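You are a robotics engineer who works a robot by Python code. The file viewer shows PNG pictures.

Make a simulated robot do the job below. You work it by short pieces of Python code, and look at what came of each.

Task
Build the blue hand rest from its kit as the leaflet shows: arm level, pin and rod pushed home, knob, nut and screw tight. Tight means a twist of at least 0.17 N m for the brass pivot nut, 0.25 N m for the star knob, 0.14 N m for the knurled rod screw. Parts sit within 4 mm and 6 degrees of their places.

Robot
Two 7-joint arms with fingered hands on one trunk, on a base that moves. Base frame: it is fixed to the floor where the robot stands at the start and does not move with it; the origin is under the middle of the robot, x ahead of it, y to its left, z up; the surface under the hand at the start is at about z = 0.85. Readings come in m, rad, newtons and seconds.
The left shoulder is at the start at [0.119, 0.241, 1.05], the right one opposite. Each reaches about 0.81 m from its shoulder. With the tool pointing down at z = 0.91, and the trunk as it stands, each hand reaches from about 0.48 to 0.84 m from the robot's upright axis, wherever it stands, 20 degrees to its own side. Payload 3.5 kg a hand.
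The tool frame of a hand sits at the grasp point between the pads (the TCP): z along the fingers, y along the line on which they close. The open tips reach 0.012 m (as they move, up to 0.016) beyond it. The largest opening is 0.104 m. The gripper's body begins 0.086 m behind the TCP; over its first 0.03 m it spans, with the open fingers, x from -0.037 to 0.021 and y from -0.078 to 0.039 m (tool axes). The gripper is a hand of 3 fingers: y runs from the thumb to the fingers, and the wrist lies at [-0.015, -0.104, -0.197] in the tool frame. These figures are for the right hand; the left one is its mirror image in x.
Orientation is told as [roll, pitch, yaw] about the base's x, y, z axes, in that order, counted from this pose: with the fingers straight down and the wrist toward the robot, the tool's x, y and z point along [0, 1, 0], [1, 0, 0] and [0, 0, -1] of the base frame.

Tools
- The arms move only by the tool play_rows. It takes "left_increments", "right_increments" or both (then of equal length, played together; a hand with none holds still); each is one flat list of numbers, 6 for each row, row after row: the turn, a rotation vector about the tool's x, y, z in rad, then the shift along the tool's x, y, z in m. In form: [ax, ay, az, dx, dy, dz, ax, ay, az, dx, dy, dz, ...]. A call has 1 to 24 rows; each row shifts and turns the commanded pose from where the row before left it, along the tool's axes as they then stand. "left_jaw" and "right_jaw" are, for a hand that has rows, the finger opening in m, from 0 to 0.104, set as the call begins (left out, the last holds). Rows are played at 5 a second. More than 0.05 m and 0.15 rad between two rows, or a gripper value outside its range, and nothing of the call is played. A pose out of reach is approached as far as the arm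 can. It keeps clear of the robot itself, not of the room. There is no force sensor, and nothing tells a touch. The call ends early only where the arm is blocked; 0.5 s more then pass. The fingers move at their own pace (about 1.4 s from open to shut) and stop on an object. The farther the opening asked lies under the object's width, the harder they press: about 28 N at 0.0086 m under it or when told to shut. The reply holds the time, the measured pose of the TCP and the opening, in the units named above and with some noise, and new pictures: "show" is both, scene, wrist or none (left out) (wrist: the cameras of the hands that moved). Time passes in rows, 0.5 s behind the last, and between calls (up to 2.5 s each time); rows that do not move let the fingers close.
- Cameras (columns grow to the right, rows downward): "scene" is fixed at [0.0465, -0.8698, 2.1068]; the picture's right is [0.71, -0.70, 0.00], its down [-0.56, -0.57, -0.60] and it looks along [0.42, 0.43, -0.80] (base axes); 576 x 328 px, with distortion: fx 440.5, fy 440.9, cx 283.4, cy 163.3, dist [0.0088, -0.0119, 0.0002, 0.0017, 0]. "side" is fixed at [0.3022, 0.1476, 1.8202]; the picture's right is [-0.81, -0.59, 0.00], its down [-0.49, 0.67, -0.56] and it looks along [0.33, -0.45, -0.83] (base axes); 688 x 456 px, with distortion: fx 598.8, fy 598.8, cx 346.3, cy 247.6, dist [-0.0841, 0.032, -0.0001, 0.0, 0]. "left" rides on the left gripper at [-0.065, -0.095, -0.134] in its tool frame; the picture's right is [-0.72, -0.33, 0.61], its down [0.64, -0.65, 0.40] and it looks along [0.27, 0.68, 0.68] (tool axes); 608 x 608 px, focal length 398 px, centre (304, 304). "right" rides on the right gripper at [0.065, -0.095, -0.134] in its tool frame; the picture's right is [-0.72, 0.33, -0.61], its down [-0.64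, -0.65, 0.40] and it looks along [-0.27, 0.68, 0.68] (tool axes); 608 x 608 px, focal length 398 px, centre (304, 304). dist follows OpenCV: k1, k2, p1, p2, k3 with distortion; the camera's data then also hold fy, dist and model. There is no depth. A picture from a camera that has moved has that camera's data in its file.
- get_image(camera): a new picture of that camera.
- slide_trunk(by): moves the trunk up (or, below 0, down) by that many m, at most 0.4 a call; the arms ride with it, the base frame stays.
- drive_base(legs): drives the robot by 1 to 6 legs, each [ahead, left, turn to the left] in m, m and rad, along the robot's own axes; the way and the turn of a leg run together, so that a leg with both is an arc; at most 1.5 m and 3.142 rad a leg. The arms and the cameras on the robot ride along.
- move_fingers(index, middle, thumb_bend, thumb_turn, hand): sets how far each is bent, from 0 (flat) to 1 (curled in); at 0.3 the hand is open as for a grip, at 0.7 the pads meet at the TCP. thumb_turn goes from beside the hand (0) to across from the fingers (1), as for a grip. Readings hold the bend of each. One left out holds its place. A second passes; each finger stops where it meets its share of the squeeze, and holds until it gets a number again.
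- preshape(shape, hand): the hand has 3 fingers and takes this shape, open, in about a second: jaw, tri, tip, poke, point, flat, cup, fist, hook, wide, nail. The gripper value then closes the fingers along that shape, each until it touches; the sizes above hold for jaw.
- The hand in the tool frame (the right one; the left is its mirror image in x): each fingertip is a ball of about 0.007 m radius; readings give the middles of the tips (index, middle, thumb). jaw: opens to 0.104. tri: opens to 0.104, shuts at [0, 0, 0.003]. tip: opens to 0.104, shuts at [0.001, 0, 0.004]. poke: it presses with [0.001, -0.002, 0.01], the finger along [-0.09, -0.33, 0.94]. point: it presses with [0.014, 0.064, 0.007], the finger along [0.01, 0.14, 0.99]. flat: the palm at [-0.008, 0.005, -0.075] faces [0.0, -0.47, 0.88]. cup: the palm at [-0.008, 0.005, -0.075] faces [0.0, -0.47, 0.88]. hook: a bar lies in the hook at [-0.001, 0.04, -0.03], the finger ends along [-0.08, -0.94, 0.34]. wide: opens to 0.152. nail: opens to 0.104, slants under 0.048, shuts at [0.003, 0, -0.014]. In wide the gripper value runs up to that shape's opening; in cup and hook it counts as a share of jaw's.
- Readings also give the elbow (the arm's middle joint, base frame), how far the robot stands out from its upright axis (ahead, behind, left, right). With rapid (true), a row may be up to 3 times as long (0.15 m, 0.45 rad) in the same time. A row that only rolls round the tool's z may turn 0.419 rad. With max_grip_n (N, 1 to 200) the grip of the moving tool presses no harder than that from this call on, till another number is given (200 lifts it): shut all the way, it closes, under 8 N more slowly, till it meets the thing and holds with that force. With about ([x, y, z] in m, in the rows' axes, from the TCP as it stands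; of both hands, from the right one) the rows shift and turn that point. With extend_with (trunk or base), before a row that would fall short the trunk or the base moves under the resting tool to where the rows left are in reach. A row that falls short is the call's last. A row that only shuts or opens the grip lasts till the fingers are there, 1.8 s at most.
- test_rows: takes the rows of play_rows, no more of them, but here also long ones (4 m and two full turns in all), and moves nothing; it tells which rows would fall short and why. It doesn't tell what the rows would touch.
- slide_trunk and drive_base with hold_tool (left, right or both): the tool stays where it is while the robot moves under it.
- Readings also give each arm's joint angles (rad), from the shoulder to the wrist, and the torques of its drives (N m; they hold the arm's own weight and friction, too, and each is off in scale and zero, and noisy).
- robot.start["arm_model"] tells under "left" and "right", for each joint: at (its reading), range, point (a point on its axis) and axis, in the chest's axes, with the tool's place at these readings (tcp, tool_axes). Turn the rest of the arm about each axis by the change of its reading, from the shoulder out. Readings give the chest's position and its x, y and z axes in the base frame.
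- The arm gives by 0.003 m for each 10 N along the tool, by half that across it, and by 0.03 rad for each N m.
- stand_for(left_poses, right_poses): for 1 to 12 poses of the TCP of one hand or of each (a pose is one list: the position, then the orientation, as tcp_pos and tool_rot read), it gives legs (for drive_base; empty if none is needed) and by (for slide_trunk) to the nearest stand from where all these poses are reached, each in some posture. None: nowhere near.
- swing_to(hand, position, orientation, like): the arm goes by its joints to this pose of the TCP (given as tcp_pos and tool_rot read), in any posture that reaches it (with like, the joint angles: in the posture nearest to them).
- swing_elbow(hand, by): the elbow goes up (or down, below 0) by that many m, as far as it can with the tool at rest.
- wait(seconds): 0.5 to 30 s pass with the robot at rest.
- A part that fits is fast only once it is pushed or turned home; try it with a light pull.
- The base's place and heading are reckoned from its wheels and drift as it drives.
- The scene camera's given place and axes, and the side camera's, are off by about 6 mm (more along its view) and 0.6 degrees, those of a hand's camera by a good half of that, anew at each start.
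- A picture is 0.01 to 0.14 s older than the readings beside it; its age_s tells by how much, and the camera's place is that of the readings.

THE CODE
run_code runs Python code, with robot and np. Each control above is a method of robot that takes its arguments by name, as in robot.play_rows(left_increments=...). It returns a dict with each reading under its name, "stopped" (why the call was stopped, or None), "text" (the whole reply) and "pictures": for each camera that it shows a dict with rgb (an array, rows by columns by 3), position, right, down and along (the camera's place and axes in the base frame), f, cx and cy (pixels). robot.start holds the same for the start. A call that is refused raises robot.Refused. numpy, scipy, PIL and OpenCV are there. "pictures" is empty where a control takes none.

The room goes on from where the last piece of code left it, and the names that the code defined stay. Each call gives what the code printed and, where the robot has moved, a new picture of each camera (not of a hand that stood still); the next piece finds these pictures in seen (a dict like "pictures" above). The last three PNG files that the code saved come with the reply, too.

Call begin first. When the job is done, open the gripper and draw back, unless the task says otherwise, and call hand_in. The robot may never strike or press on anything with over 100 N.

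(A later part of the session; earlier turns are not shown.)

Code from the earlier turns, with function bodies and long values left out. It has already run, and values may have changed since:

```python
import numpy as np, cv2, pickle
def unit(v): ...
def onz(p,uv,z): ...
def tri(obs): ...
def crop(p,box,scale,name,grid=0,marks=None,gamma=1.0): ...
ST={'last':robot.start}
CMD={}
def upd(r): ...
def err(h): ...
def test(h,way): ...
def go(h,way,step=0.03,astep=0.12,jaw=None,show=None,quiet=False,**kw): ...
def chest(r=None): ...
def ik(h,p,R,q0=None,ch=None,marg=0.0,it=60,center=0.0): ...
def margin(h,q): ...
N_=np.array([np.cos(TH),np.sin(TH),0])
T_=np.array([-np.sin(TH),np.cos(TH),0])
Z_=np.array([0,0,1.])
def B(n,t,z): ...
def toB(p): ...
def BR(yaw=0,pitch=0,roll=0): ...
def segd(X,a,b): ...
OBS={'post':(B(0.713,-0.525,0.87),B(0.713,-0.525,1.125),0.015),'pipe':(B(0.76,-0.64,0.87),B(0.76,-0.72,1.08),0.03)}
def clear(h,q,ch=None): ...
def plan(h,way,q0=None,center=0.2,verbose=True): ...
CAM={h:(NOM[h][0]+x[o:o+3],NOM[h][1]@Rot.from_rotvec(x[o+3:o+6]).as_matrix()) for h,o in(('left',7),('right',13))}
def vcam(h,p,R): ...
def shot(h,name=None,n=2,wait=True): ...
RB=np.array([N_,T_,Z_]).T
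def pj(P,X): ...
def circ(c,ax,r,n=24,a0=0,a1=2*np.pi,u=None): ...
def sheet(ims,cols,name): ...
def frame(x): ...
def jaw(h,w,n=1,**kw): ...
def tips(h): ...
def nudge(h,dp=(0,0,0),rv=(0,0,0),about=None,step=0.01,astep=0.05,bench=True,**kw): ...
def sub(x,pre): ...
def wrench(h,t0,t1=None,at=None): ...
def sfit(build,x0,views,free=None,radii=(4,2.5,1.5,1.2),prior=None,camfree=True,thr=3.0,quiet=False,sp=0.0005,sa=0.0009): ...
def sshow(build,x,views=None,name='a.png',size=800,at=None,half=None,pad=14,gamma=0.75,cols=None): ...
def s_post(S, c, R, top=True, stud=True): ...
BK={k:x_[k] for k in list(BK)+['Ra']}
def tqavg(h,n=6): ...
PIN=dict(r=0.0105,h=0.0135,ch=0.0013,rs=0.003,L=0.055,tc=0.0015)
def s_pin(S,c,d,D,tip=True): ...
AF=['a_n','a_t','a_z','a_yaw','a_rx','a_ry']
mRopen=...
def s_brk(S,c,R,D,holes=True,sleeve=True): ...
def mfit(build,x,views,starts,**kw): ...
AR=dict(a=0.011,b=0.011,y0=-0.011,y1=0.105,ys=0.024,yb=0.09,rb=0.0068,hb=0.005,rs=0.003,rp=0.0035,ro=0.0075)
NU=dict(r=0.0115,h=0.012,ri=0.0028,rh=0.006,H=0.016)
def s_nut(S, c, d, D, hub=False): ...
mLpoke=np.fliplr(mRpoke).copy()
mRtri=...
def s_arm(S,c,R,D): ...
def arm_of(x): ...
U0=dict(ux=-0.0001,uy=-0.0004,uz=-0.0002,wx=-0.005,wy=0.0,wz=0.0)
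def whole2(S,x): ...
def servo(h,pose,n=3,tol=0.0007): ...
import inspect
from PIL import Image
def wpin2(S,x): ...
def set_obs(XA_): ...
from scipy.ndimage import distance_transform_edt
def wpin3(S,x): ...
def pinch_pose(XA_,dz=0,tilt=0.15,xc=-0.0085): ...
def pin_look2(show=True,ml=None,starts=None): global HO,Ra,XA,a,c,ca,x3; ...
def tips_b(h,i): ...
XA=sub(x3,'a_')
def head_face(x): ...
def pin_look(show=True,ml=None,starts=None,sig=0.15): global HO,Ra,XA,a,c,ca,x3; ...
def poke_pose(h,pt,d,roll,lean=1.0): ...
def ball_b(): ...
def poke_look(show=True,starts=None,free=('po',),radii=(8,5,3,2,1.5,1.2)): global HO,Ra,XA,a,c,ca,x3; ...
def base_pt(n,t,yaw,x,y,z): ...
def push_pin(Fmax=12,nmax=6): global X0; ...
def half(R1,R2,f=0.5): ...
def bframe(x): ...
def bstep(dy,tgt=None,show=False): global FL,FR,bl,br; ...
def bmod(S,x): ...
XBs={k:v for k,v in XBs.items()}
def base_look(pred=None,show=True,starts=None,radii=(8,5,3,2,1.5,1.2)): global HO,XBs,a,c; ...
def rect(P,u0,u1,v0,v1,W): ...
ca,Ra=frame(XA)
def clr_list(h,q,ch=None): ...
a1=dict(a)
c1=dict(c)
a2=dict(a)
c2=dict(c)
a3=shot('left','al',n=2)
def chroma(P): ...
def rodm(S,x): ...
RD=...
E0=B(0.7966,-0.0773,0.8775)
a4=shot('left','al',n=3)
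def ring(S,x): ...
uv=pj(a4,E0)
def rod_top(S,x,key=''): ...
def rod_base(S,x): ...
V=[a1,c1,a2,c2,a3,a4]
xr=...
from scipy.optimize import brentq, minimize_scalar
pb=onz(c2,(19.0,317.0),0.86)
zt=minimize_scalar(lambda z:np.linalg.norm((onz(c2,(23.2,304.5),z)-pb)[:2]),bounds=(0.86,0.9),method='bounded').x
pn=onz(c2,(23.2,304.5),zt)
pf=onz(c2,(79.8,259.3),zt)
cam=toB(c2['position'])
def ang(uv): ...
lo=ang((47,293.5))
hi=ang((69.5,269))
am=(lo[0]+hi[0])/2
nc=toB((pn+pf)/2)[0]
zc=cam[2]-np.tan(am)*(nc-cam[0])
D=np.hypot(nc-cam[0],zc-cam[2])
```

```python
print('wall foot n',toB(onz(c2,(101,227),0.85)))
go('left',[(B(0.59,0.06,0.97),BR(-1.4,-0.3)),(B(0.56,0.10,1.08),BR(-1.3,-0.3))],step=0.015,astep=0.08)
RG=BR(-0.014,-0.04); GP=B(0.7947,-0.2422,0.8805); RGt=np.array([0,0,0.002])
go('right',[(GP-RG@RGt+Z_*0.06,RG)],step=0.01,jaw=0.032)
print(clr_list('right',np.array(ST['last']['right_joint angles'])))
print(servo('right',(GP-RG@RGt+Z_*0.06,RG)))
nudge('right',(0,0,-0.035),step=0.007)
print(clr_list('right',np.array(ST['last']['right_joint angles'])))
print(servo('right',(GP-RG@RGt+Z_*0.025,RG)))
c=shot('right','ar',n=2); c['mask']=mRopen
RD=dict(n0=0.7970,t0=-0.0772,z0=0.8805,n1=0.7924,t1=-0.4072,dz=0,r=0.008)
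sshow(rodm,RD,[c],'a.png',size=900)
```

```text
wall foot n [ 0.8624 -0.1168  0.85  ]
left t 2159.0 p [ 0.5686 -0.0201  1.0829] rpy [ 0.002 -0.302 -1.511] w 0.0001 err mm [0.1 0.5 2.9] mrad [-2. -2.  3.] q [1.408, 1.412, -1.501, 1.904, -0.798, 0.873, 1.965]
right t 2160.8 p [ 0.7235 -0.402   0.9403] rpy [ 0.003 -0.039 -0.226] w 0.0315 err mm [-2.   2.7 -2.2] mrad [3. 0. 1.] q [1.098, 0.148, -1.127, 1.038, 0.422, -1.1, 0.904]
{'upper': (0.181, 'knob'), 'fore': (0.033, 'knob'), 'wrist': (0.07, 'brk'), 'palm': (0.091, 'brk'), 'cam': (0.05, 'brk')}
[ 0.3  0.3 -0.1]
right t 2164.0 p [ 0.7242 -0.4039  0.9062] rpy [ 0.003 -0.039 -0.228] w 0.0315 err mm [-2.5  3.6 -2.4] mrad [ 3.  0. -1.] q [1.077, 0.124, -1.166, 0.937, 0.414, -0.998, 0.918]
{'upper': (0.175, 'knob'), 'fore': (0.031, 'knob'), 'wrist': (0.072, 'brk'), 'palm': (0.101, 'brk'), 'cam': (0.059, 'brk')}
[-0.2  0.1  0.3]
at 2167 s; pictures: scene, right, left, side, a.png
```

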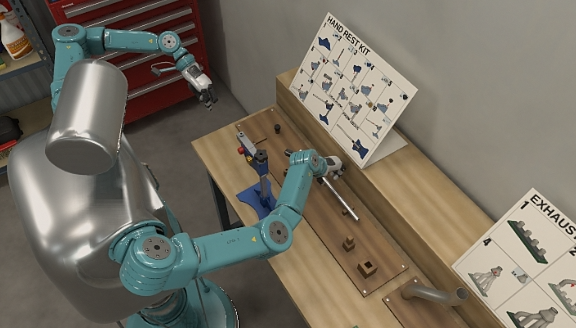

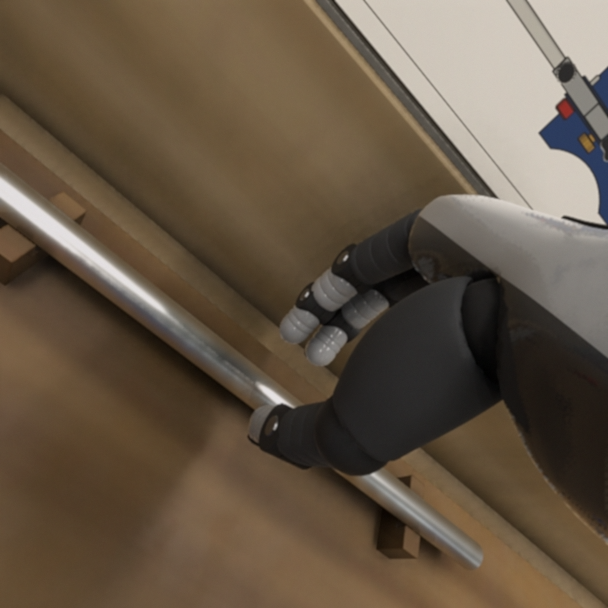

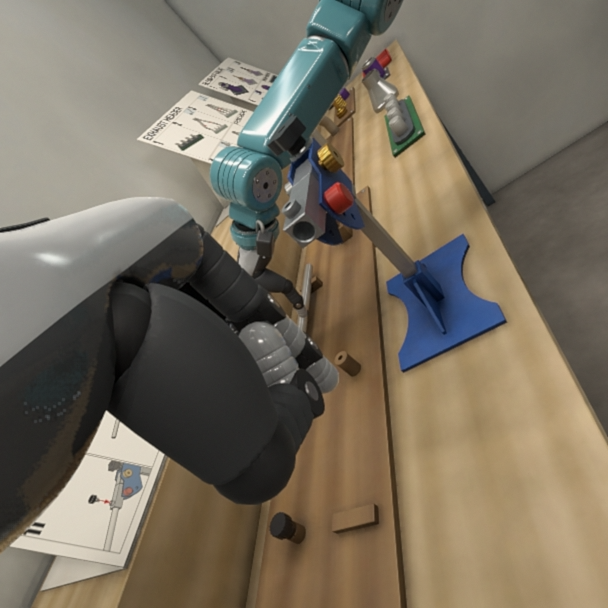

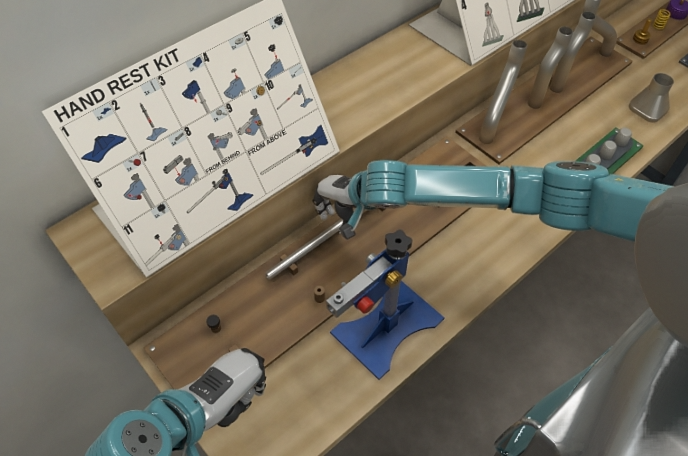

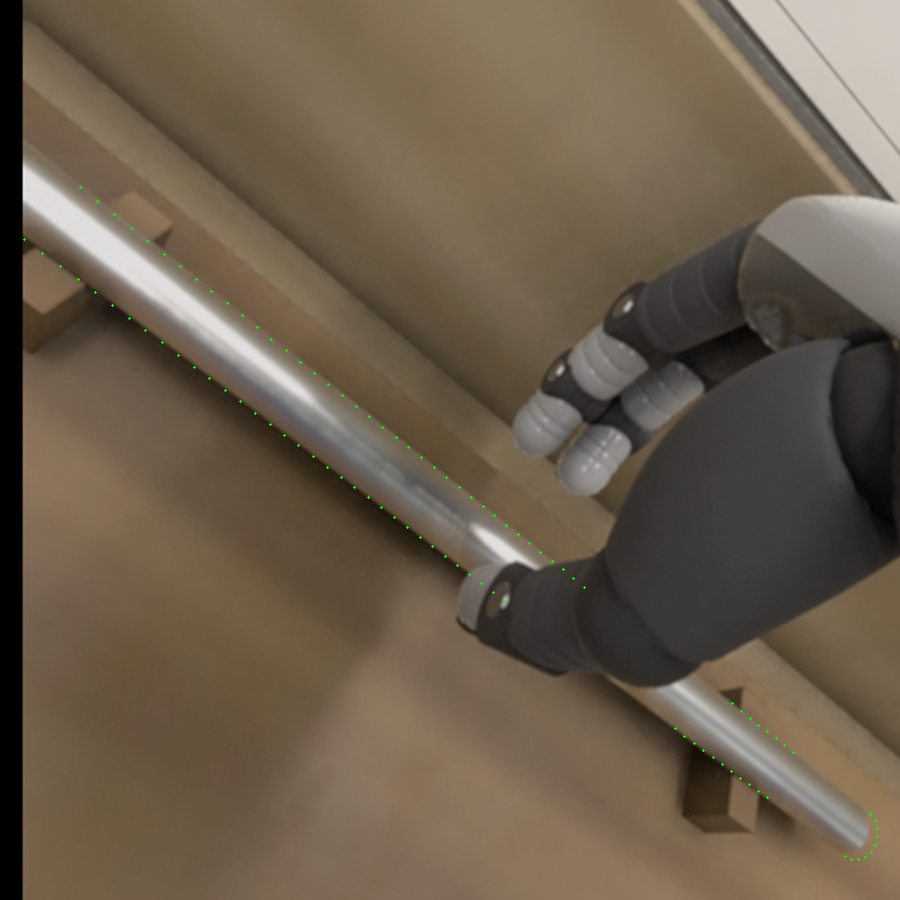

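```python
nudge('right',(0,0.001,-0.025),step=0.005,quiet=True)
print(servo('right',(GP-RG@RGt+T_*0.001,RG)))
print(clr_list('right',np.array(ST['last']['right_joint angles']))['fore'])
tR_empty=tqavg('right',3)[0]
c=shot('right','ar',n=2); c['mask']=mRopen; sshow(rodm,RD,[c],'b.png',size=700)
r=jaw('right',0.008,n=4,max_grip_n=14); tips('right')
c=shot('right','ar',n=2); c['mask']=mRtri; tips('right'); print((RB.T@err('right')[0]*1000).round(1)); sshow(rodm,RD,[c],'a.png',size=900)
```

```text
[-0.1 -0.2  0.1]
(0.026, 'brk')
tri w 0.0142 [[0.0077, 0.0117, 0.0044], [-0.0089, 0.013, 0.0031], [-0.0002, -0.0132, 0.0022]] [0.66, 0.66, 0.64, 1.0]
tri w 0.0142 [[0.0077, 0.0117, 0.0044], [-0.0089, 0.013, 0.0031], [-0.0002, -0.0132, 0.0022]] [0.66, 0.66, 0.64, 1.0]
[-3.2  3.8 -0.8]
at 2174 s; pictures: scene, right, side, b.png, a.png
```

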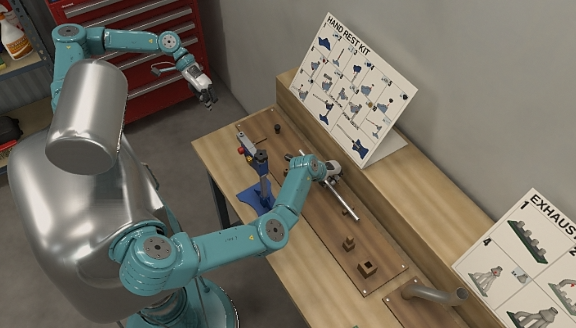

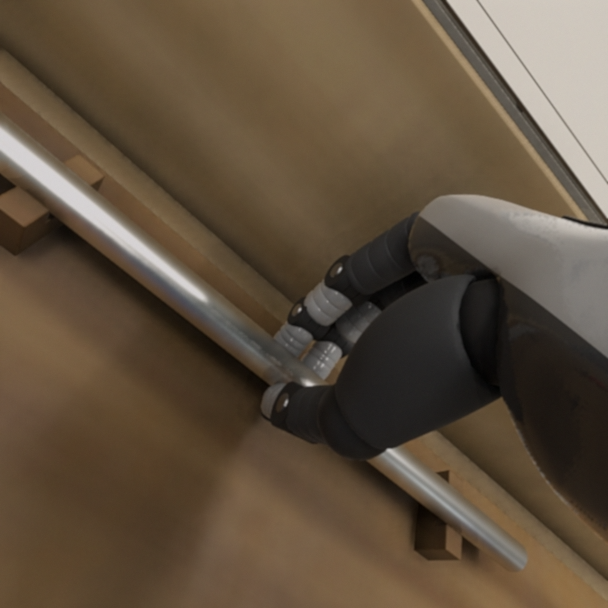

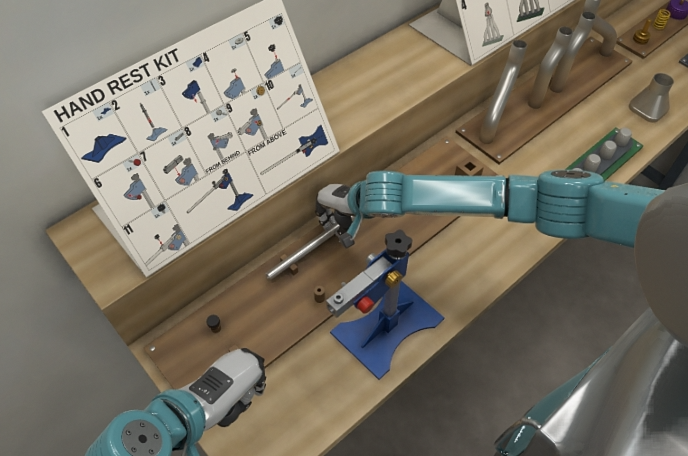

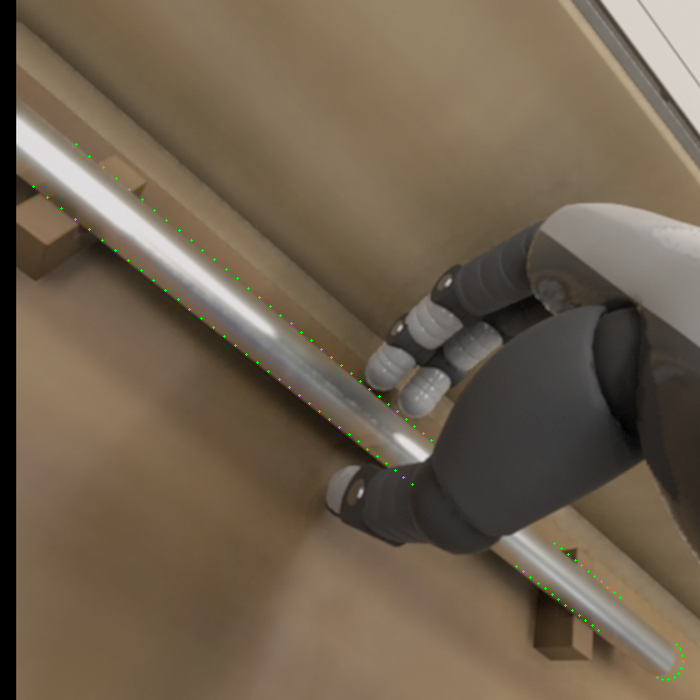

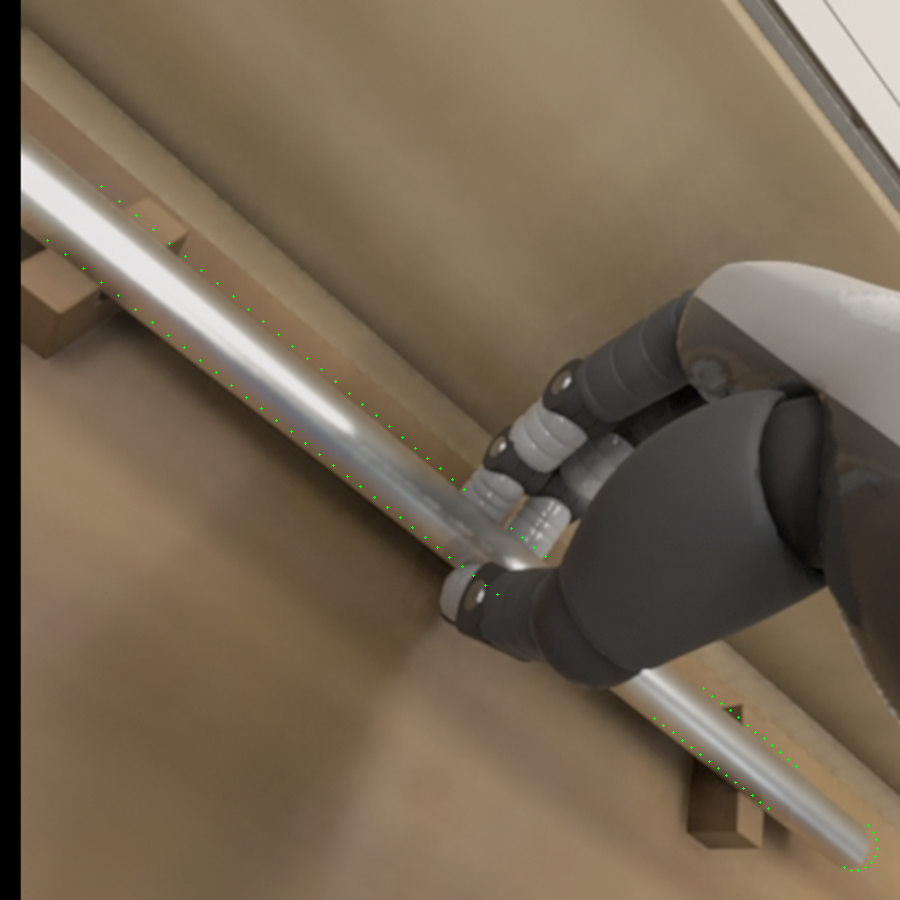

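```python
c_g=dict(c)
nudge('right',(0,0,0.02),step=0.004,quiet=True)
c=shot('right','ar',n=2); c['mask']=mRtri; tips('right')
upd(robot.wait(seconds=1.5)); c_=shot('right','ar',n=2); tips('right')
sheet([Image.fromarray(np.asarray(v['rgb']).astype(np.uint8)) for v in (c_g,c,c_)],3,'a.png')
print(wrench('right',tR_empty,tqavg('right',3)[0]).round(2))
```

```text
tri w 0.0141 [[0.0077, 0.0117, 0.0044], [-0.0089, 0.013, 0.0031], [-0.0002, -0.0132, 0.0022]] [0.66, 0.66, 0.64, 1.0]
tri w 0.0131 [[0.0077, 0.0117, 0.0044], [-0.0089, 0.013, 0.0031], [-0.0014, -0.0134, 0.0017]] [0.66, 0.66, 0.65, 1.0]
[-0.5  -0.45  1.25  0.11 -0.05  0.05]
at 2180 s; pictures: scene, right, side, a.png
```

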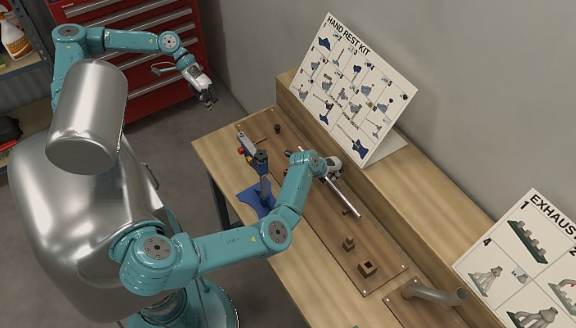

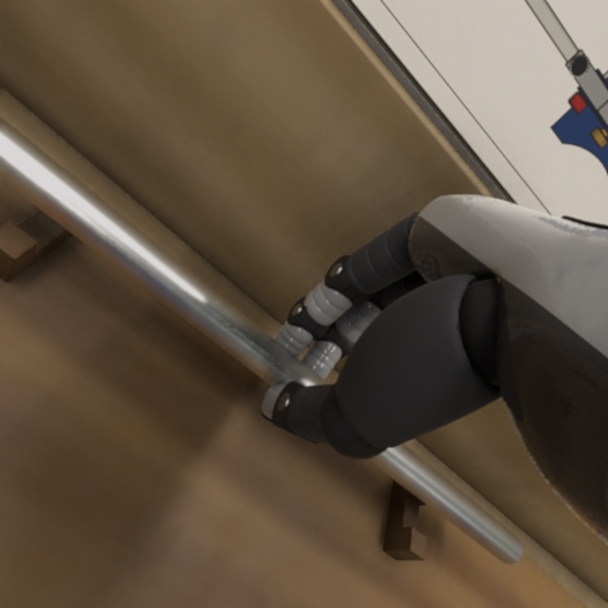

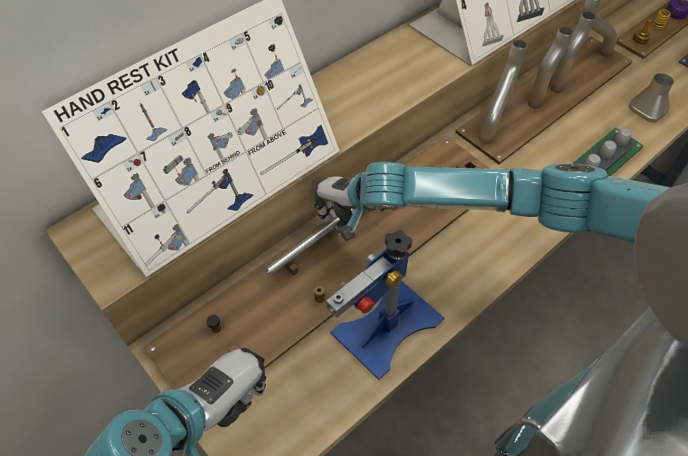

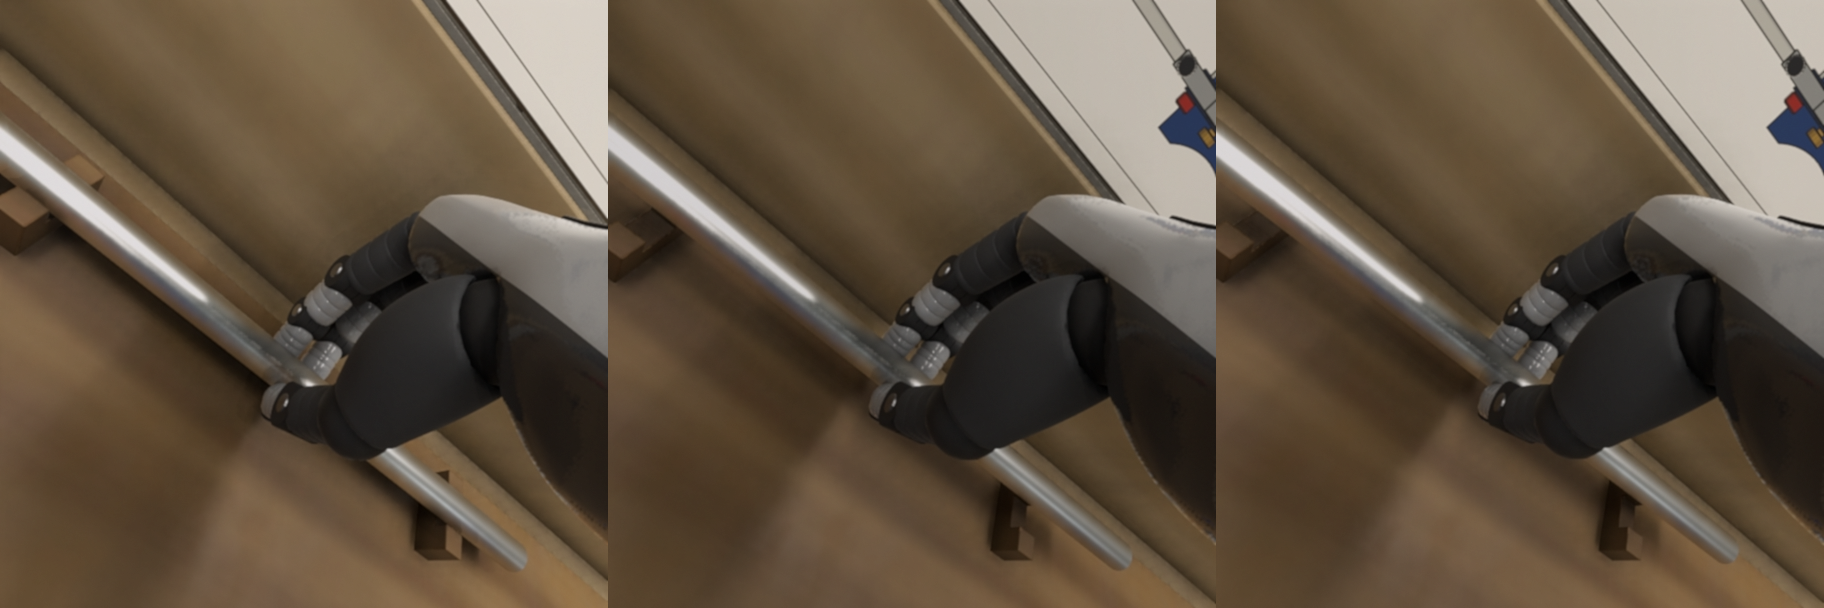

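```python
ims=[]
for i in range(5):
    upd(robot.wait(seconds=1.5)); g=robot.get_image(camera='right')['pictures']['right']['rgb']
    im=Image.new('RGB',(300,600)); im.paste(Image.fromarray(g).crop((450,490,550,590)).resize((300,300),Image.BICUBIC),(0,0)); im.paste(Image.fromarray(g).crop((245,325,345,425)).resize((300,300),Image.BICUBIC),(0,300)); ims.append(im); tips('right')
    if ST['last']['right_width']<0.0105: break
sheet(ims,5,'a.png')
```

```text
tri w 0.0131 [[0.0077, 0.0117, 0.0044], [-0.0089, 0.013, 0.0031], [-0.0014, -0.0134, 0.0017]] [0.66, 0.66, 0.65, 1.0]
tri w 0.0132 [[0.0077, 0.0117, 0.0044], [-0.0089, 0.013, 0.0031], [-0.0001, -0.0135, 0.0024]] [0.66, 0.66, 0.65, 1.0]
tri w 0.0126 [[0.0092, 0.0113, 0.0037], [-0.0089, 0.013, 0.0031], [-0.0017, -0.0126, 0.002]] [0.66, 0.66, 0.65, 1.0]
tri w 0.0126 [[0.0092, 0.0113, 0.0037], [-0.0089, 0.013, 0.0031], [-0.0017, -0.0126, 0.002]] [0.66, 0.66, 0.65, 1.0]
tri w 0.0126 [[0.0092, 0.0113, 0.0037], [-0.0089, 0.013, 0.0031], [-0.0017, -0.0126, 0.002]] [0.66, 0.66, 0.65, 1.0]
at 2187 s; pictures: scene, side, a.png
```

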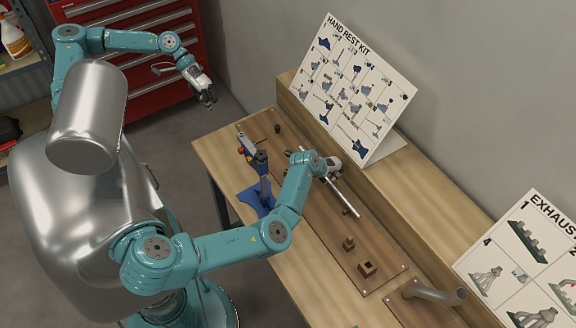

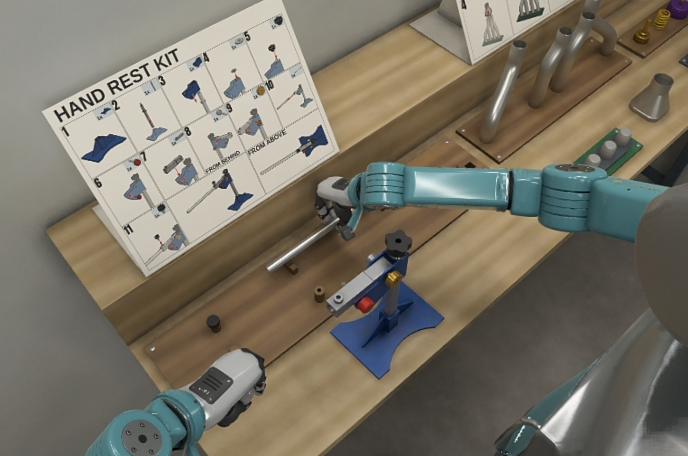

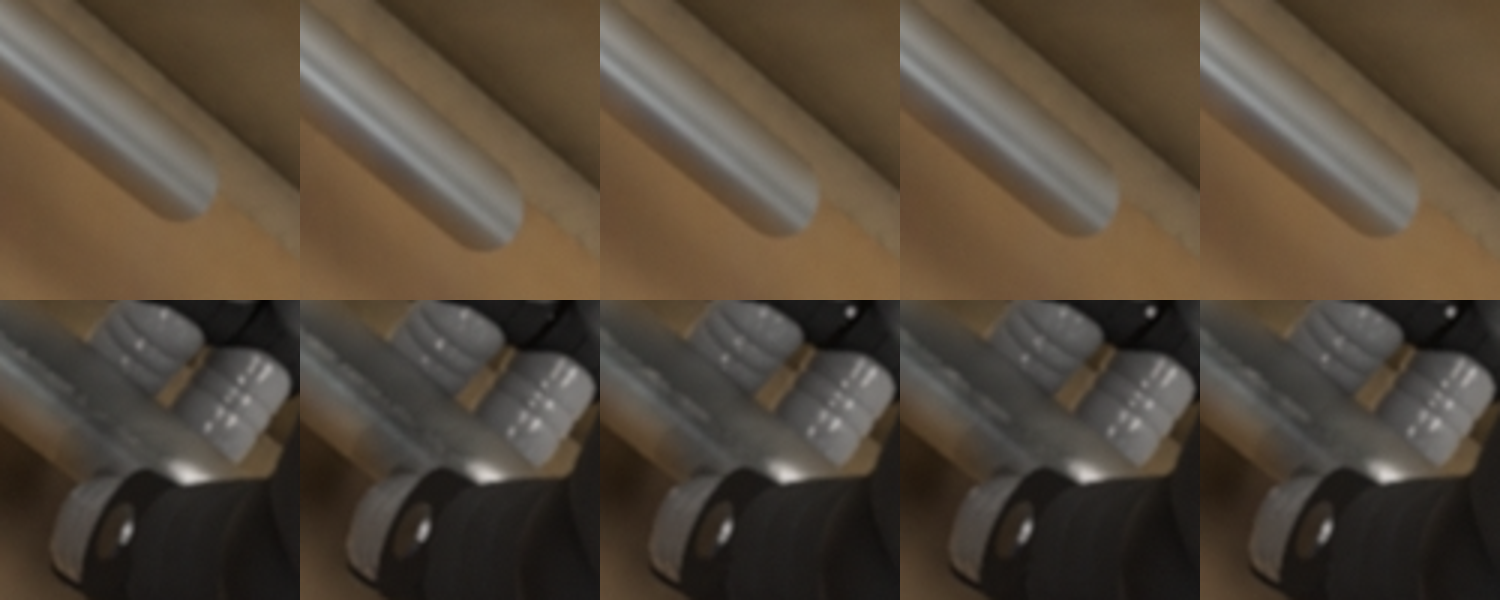

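```python
pR,RR_=CMD['right']
go('right',[(pR+Z_*0.04-N_*0.01,RR_),(pR+Z_*0.12-N_*0.035,RR_)],step=0.01); tips('right')
print(clr_list('right',np.array(ST['last']['right_joint angles'])))
if ST['last']['right_width']>0.0105:
    go('right',[(pR+Z_*0.22-N_*0.06,RR_),(pR+Z_*0.28-N_*0.09,RR_)],step=0.012); tips('right')
Sc=robot.get_image(camera='scene')['pictures']['scene']
for uv in ((205,95),(150,115),(78,150),(60,100)):
    print(uv,toB(onz(Sc,uv,0.1)).round(2))
print(ST['last']['stands out'])
```

```text
right t 2190.3 p [ 0.6919 -0.3956  1.0228] rpy [ 0.003 -0.037 -0.228] w 0.0126 err mm [-1.3  3.6 -1.3] mrad [ 4.  2. -1.] q [1.155, 0.265, -1.091, 1.393, 0.487, -1.384, 0.955]
tri w 0.0126 [[0.0092, 0.0113, 0.0037], [-0.0089, 0.013, 0.0031], [-0.0018, -0.0125, 0.0026]] [0.66, 0.66, 0.65, 1.0]
{'upper': (0.215, 'knob'), 'fore': (0.055, 'knob'), 'wrist': (0.06, 'knob'), 'palm': (0.066, 'knob'), 'cam': (0.028, 'knob')}
right t 2193.7 p [ 0.6393 -0.3852  1.1836] rpy [ 0.003 -0.037 -0.226] w 0.0126 err mm [-0.2  2.4 -0.5] mrad [4. 2. 1.] q [1.398, 0.298, -0.969, 1.67, 0.7, -1.798, 0.995]
tri w 0.0126 [[0.0092, 0.0113, 0.0037], [-0.0089, 0.013, 0.0031], [-0.0018, -0.0125, 0.0026]] [0.66, 0.66, 0.65, 1.0]
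(205, 95) [0.9  1.16 0.1 ]
(150, 115) [0.54 1.19 0.1 ]
(78, 150) [0.08 1.15 0.1 ]
(60, 100) [0.1  1.62 0.1 ]
[0.603, 0.24, 0.597, 0.377]
at 2194 s; pictures: scene, right, side
```

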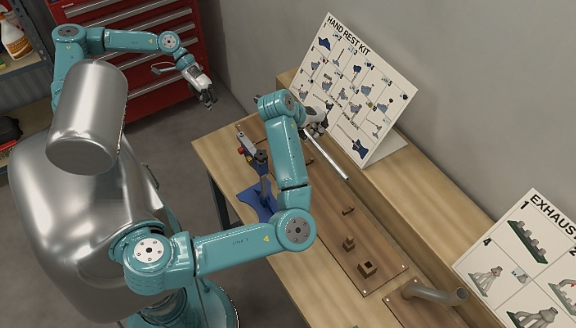

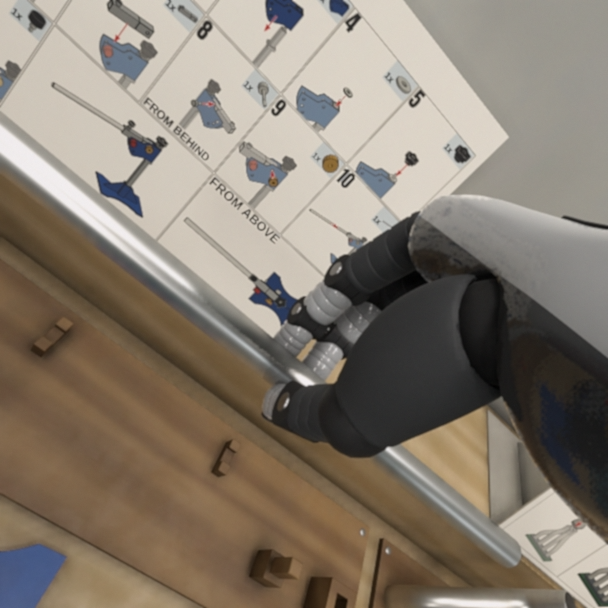

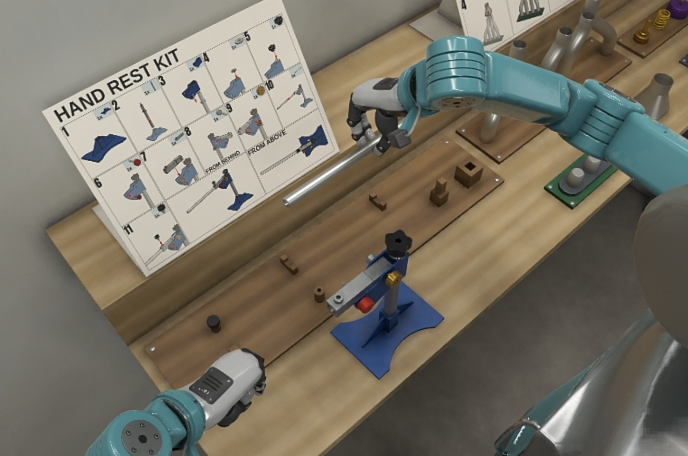

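```python
ch0=chest(); DT=0.22; chD=(ch0[0]+T_*DT,ch0[1])
MO=ca+Ra@np.array([0,0.1306,-0.0147])
OBS['rod']=(MO,MO+T_*0.36,0.012)
OBS['rhand']=(MO+T_*0.10+Z_*0.04-N_*0.02,MO+T_*0.19+Z_*0.04-N_*0.02,0.06)
OBS['rcam']=(MO+T_*0.16+Z_*0.13-N_*0.095,MO+T_*0.26+Z_*0.13-N_*0.095,0.04)
OBS['rfore']=(MO+T_*0.12+Z_*0.2-N_*0.1,MO-T_*0.1+Z_*0.2-N_*0.25,0.06)
dmL=distance_transform_edt(np.pad(mLpoke>0,1))[1:-1,1:-1]
qL=np.array(ST['last']['left_joint angles']); res=[]
rng=np.random.default_rng(1)
for i in range(9000):
    yaw=rng.uniform(-1.6,0.3); pit=rng.uniform(-1.3,0.0); rol=rng.uniform(-0.9,0.9)
    off=np.array([rng.uniform(-0.2,-0.09),rng.uniform(0.03,0.16),rng.uniform(-0.11,-0.01)])
    R=BR(yaw,pit,rol); cam=MO+RB@off; p=cam-R@CAM['left'][0]
    P=vcam('left',p,R); okk=True
    for X in (MO,MO+T_*0.035,MO-T_*0.06):
        uv=pj(P,X)
        if (X-P['position'])@P['along']<0.05 or not (30<uv[0]<578 and 30<uv[1]<578) or dmL[int(uv[1]),int(uv[0])]<35: okk=False
    if not okk: continue
    if min(segd(p,A_,B_)-rr for A_,B_,rr in OBS.values())<0.05: continue
    q,e=ik('left',p,R,qL,ch=chD,center=0.2)
    if e>1e-3: continue
    cl=clear('left',q,chD); m=margin('left',q)
    if cl[0]<0.035 or m<0.25: continue
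    res.append((np.linalg.norm(off)+0.01*np.linalg.norm(q-qL)+0.3*max(0,off[2]+0.05),yaw,pit,rol,off.round(3),pj(P,MO).round(0),round(cl[0],3),cl[1],round(m,2),toB(p).round(3),q.round(2)))
res.sort(key=lambda v:v[0]); print(len(res))
for v in res[:8]: print(np.round(v[:4],3),v[4:])
```

```text
81
[ 0.197  0.289 -0.962 -0.789] (array([-0.134,  0.057, -0.093]), array([409.,  94.]), np.float64(0.039), 'palm-rhand', np.float64(0.69), array([0.622, 0.008, 0.984]), array([ 0.36,  0.29, -1.17,  1.67, -1.47, -0.85,  2.22]))
[ 0.2   -0.064 -0.675 -0.863] (array([-0.141,  0.084, -0.073]), array([338.,  83.]), np.float64(0.043), 'wrist-rhand', np.float64(0.7), array([ 0.594, -0.034,  0.961]), array([ 0.29,  0.3 , -0.97,  1.7 , -1.04, -0.25,  2.03]))
[ 0.204  0.079 -0.494 -0.857] (array([-0.172,  0.033, -0.05 ]), array([260.,  74.]), np.float64(0.054), 'palm-rhand', np.float64(0.71), array([ 0.561, -0.063,  0.957]), array([ 0.58,  0.31, -1.44,  1.81, -0.8 , -0.86,  2.17]))
[ 0.206 -0.02  -0.478 -0.752] (array([-0.163,  0.07 , -0.05 ]), array([321.,  46.]), np.float64(0.045), 'palm-rhand', np.float64(0.62), array([ 0.565, -0.027,  0.95 ]), array([ 0.66,  0.44, -1.49,  1.89, -0.66, -0.84,  2.1 ]))
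[ 0.206 -0.226 -0.65  -0.851] (array([-0.157,  0.073, -0.072]), array([229.,  91.]), np.float64(0.046), 'wrist-rhand', np.float64(0.72), array([ 0.564, -0.067,  0.958]), array([ 0.39,  0.31, -1.1 ,  1.69, -0.93, -0.21,  2.01]))
[ 0.209 -0.192 -0.616 -0.786] (array([-0.17 ,  0.053, -0.065]), array([196.,  95.]), np.float64(0.048), 'wrist-rhand', np.float64(0.76), array([ 0.556, -0.073,  0.957]), array([ 0.58,  0.35, -1.39,  1.75, -0.88, -0.54,  2.11]))
[ 0.212  0.017 -0.744 -0.701] (array([-0.15 ,  0.087, -0.078]), array([384.,  70.]), np.float64(0.044), 'palm-rhand', np.float64(0.7), array([0.597, 0.004, 0.961]), array([ 0.49,  0.45, -1.31,  1.81, -1.06, -0.74,  2.12]))
[ 0.212 -0.261 -0.66  -0.85 ] (array([-0.166,  0.08 , -0.058]), array([226., 141.]), np.float64(0.037), 'wrist-rhand', np.float64(0.75), array([ 0.552, -0.064,  0.973]), array([ 0.44,  0.37, -1.16,  1.77, -0.86, -0.24,  1.99]))
at 2194 s; pictures: none, as the robot has not moved
```

```python
hd=ST['last']['robot x, y, heading']; print(hd)
r=upd(robot.drive_base(legs=[[0.0,DT,0.0]])); print(r['stopped'], r['robot x, y, heading'], toB(np.r_[r['robot x, y, heading'][:2],0]))
for h in ('left','right'): CMD[h]=shot(h,n=1)['tool']; print(h,toB(CMD[h][0]).round(3))
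tips('right')
for k in ('rod','rhand','rcam','rfore'): OBS.pop(k,None)
RLo=BR(0.0,-0.8,-0.72); pL,RL_=CMD['left']
wayL=[(B(0.56,0.22,1.02),half(RL_,RLo)),(B(0.57,0.10,0.975),RLo),(B(0.575,0.015,0.965),RLo)]
plan('left',wayL); print(test('left',wayL)[:80]); print(pj(vcam('left',*wayL[-1]),MO), toB(vcam('left',*wayL[-1])['position']))
```

```text
[0.1151, -0.1957, -0.214]
None [0.1664, 0.0228, -0.231] [0.1578 0.0575 0.    ]
left [0.564 0.325 1.082]
right [ 0.707 -0.02   1.183]
tri w 0.0126 [[0.0092, 0.0113, 0.0037], [-0.0089, 0.013, 0.0031], [-0.0018, -0.0125, 0.0026]] [0.66, 0.66, 0.65, 1.0]
 plan [0.56 0.22 1.02] clear 0.151 palm-bench margin 0.38 err 0.0000 [ 0.52  1.29 -1.02  2.13 -0.17  0.1   1.37]
 plan [0.57  0.1   0.975] clear 0.077 palm-bench margin 0.37 err 0.0000 [-0.17  0.35 -0.48  2.01 -0.35 -0.05  1.01]
 plan [0.575 0.015 0.965] clear 0.067 palm-bench margin 0.49 err 0.0000 [-0.12  0.09 -0.57  1.86 -0.49 -0.07  0.94]
every row is in reach
left fingertips at the last pose, as now bent (base frame)
[383.8168 114.4331] [0.4116 0.0536 0.9954]
at 2197 s; pictures: scene, right, left, side
```

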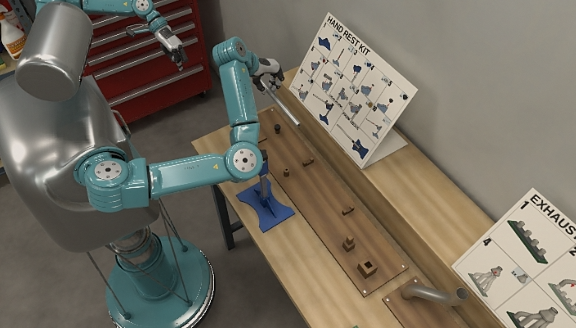

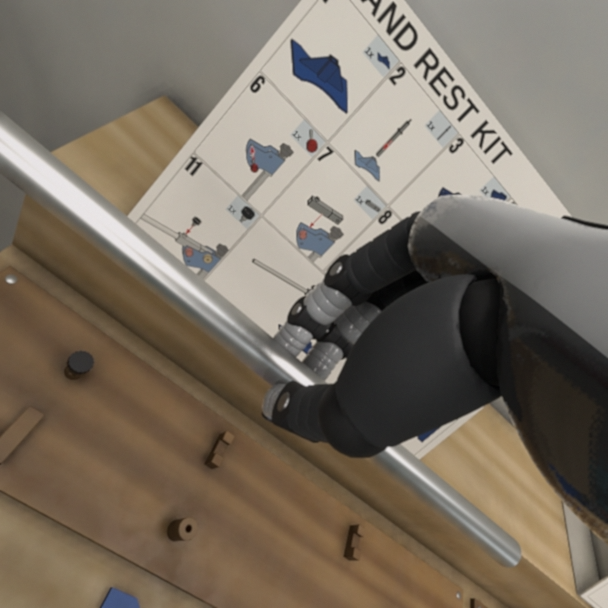

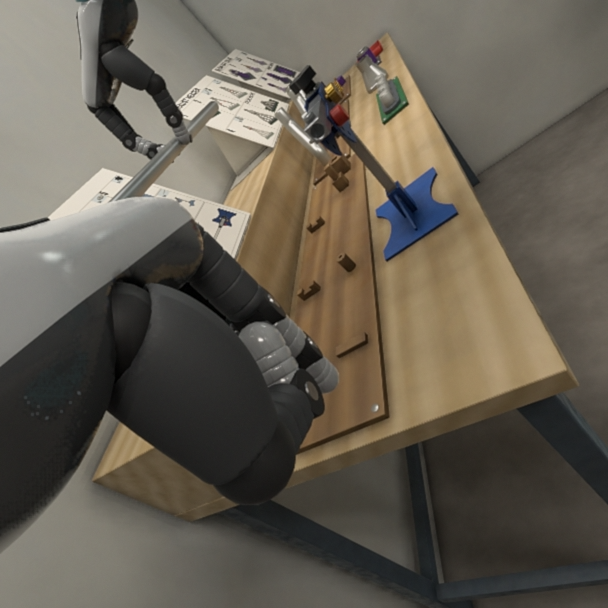

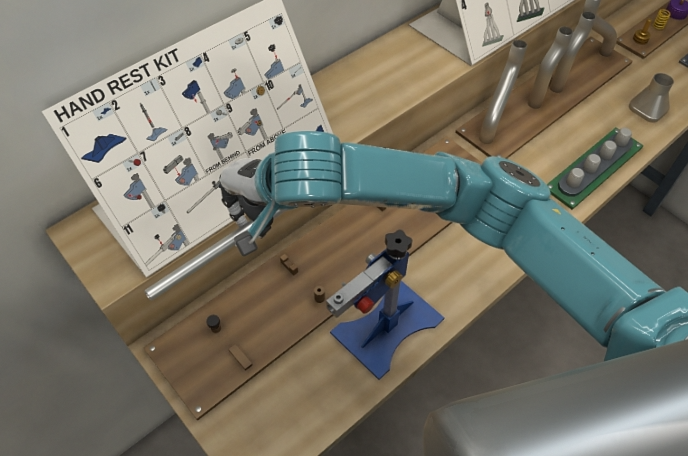

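```python
go('left',wayL,step=0.015,astep=0.08)
print(clr_list('left',np.array(ST['last']['left_joint angles'])))
RI=BR(0.0,-0.04)
wayR=[(B(0.68,0.165,1.17),RI),(B(0.585,0.17,1.12),RI),(B(0.583,0.165,1.09),RI)]
plan('right',wayR); print(test('right',wayR)[:60])
go('right',wayR,step=0.012,astep=0.05); tips('right')
print(clr_list('right',np.array(ST['last']['right_joint angles'])))
a=shot('left','al',n=2); c=shot('right','ar',n=2,wait=False); a['mask']=mLpoke; c['mask']=mRtri
```

```text
left t 2202.0 p [ 0.5658 -0.1059  0.9652] rpy [-0.716 -0.801 -0.215] w 0.0001 err mm [0.6 1.  0.2] mrad [ 3. -2.  1.] q [-0.129, 0.084, -0.564, 1.864, -0.407, -0.077, 0.845]
{'upper': (0.449, 'brk'), 'fore': (0.21, 'brk'), 'wrist': (0.171, 'brk'), 'palm': (0.119, 'brk'), 'cam': (0.164, 'brk')}
 plan [0.68  0.165 1.17 ] clear 0.140 upper-knob margin 0.27 err 0.0000 [ 1.86 -0.13 -1.61  1.26  1.12 -1.45  1.42]
 plan [0.585 0.17  1.12 ] clear 0.175 upper-knob margin 0.28 err 0.0000 [ 1.87 -0.12 -1.72  1.65  1.11 -1.52  1.81]
 plan [0.583 0.165 1.09 ] clear 0.152 upper-knob margin 0.29 err 0.0000 [ 1.79 -0.11 -1.74  1.68  1.03 -1.53  1.83]
every row is in reach
right fingertips at the last pose, as 
right t 2208.6 p [0.6041 0.0369 1.0904] rpy [ 0.    -0.042 -0.212] w 0.0121 err mm [-0.6 -1.1  0.4] mrad [-0. -2.  1.] q [1.653, -0.093, -1.635, 1.688, 0.906, -1.641, 1.765]
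tri w 0.0121 [[0.0077, 0.0128, 0.0043], [-0.0082, 0.0127, 0.0026], [0.0005, -0.0132, 0.0022]] [0.65, 0.66, 0.65, 1.0]
{'upper': (0.119, 'knob'), 'fore': (0.129, 'knob'), 'wrist': (0.203, 'brk'), 'palm': (0.176, 'brk'), 'cam': (0.281, 'brk')}
at 2209 s; pictures: scene, right, left, side
```

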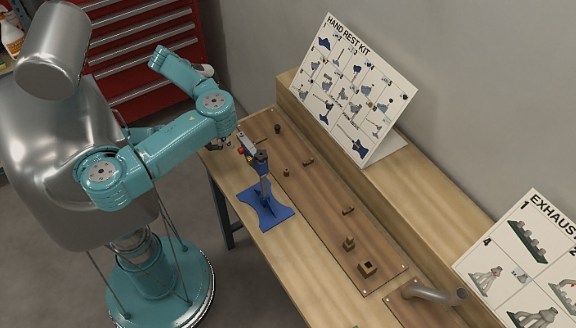

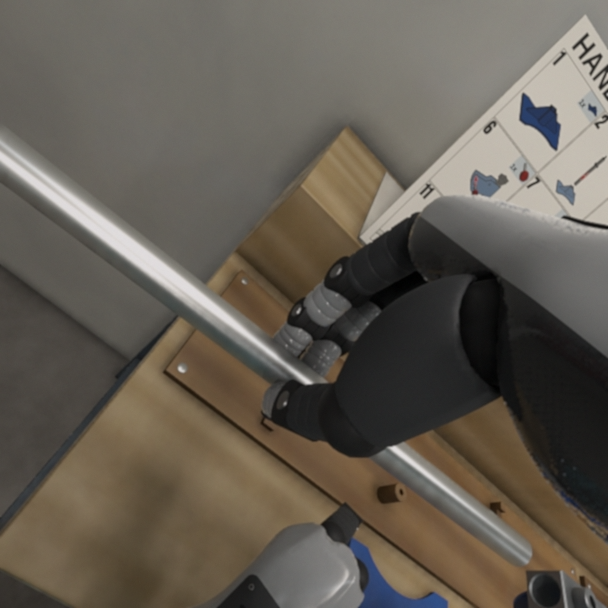

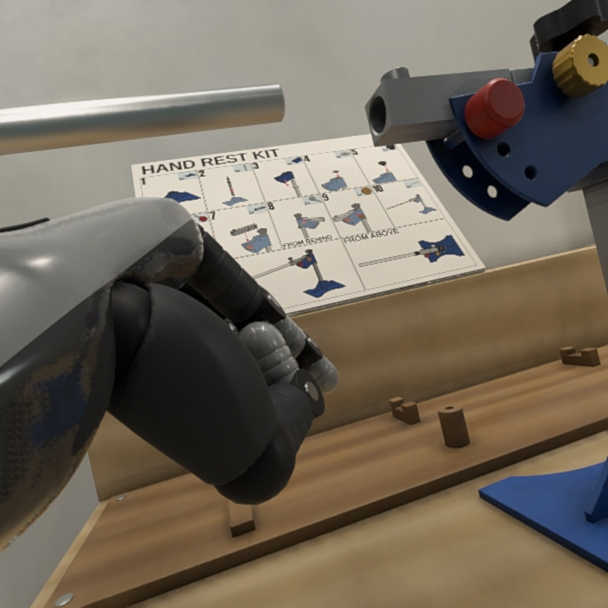

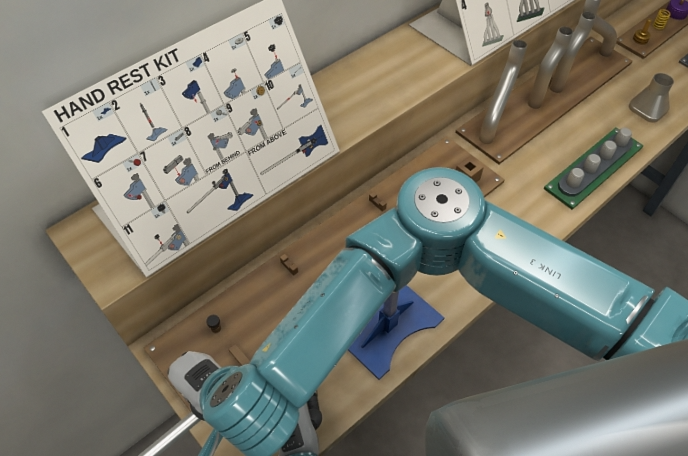

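```python
AR['ro']=0.0085
def rod_of(x):
    cA,RA=arm_of(dict(x,**dict(U0,wx=x['wx'])))
    tip=cA+RA@np.array([x['qx'],AR['y1']+x['qy'],x['qz']]); d=RA@unit(np.array([x['dx'],1,x['dz']]))
    return tip,d
def wrod(S,x):
    ca,Ra=frame(sub(x,'a_'))
    if S.vis:
        S.cyl(ca+Ra[:,2]*0.012,ca+Ra[:,2]*0.029,0.0225,0,0)
    s_brk(S,ca,Ra,BK); s_post(S,ca-Ra[:,2]*0.0015,Ra,top=False,stud=False)
    s_arm(S,*arm_of(dict(x,**dict(U0,wx=x['wx']))),dict(AR,ro=x['ro']))
    s_nut(S,ca+Ra@np.array([-BK['w']-0.0158,BK['yp'],BK['zp']]),Ra[:,0],NU)
    s_pin(S,ca+Ra@np.array([-BK['w']-PIN['h']-x['po'],BK['ya'],BK['za']-0.0004]),Ra[:,0],PIN)
    tip,d=rod_of(x)
    if x['qy']>-0.001: S.cyl(tip,tip+d*0.12,x['r'],24,20,caps=(1,0),trim=(0.03,1.0))
    else: S.cyl(tip-d*x['qy'],tip+d*(0.12-x['qy']),x['r'],24,20,caps=(0,0),trim=(0.05,1.0))
    k=max(0,-x['qy']); S.cyl(tip+d*(0.12+k),tip+d*0.328,x['r'],36,20,caps=(0,0),trim=(0.0,1.0))
x4=dict({'a_'+k:v for k,v in XA.items()},wx=-0.003,po=0.0015,ro=0.0085,r=0.008,qx=0,qy=0.05,qz=0.008,dx=0,dz=0)
def stand_only(S,x): wrod(S,dict(x,qy=1.0,qx=5))
st=[{'a_n':dn,'a_t':dt,'a_yaw':dy} for dn in (-0.006,0,0.006) for dt in (-0.006,0,0.006) for dy in (-0.02,0.02)]
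x4=mfit(stand_only,x4,[a,c],st,free=AF+['wx','po'],radii=(10,7,5,3,2,1.5,1.2),sp=0.0012,sa=0.003,prior={'a_rx':(-0.007,0.004),'a_z':(1.0946,0.001),'a_ry':(0,0.005),'wx':(-0.003,0.004)})
XA=sub(x4,'a_'); ca,Ra=frame(XA)
tipW=tri([sfit.views[0],sfit.views[1]],[(278,103),(520,551)]) if False else None
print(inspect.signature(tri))
sshow(stand_only,x4,None,'a.png',size=800,at=ca+Ra@np.array([0,0.11,-0.015]),half=0.08)
```

```text
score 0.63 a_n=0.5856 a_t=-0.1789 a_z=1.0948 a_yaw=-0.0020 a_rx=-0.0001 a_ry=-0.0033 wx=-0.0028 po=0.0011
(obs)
at 2209 s; pictures: a.png
```

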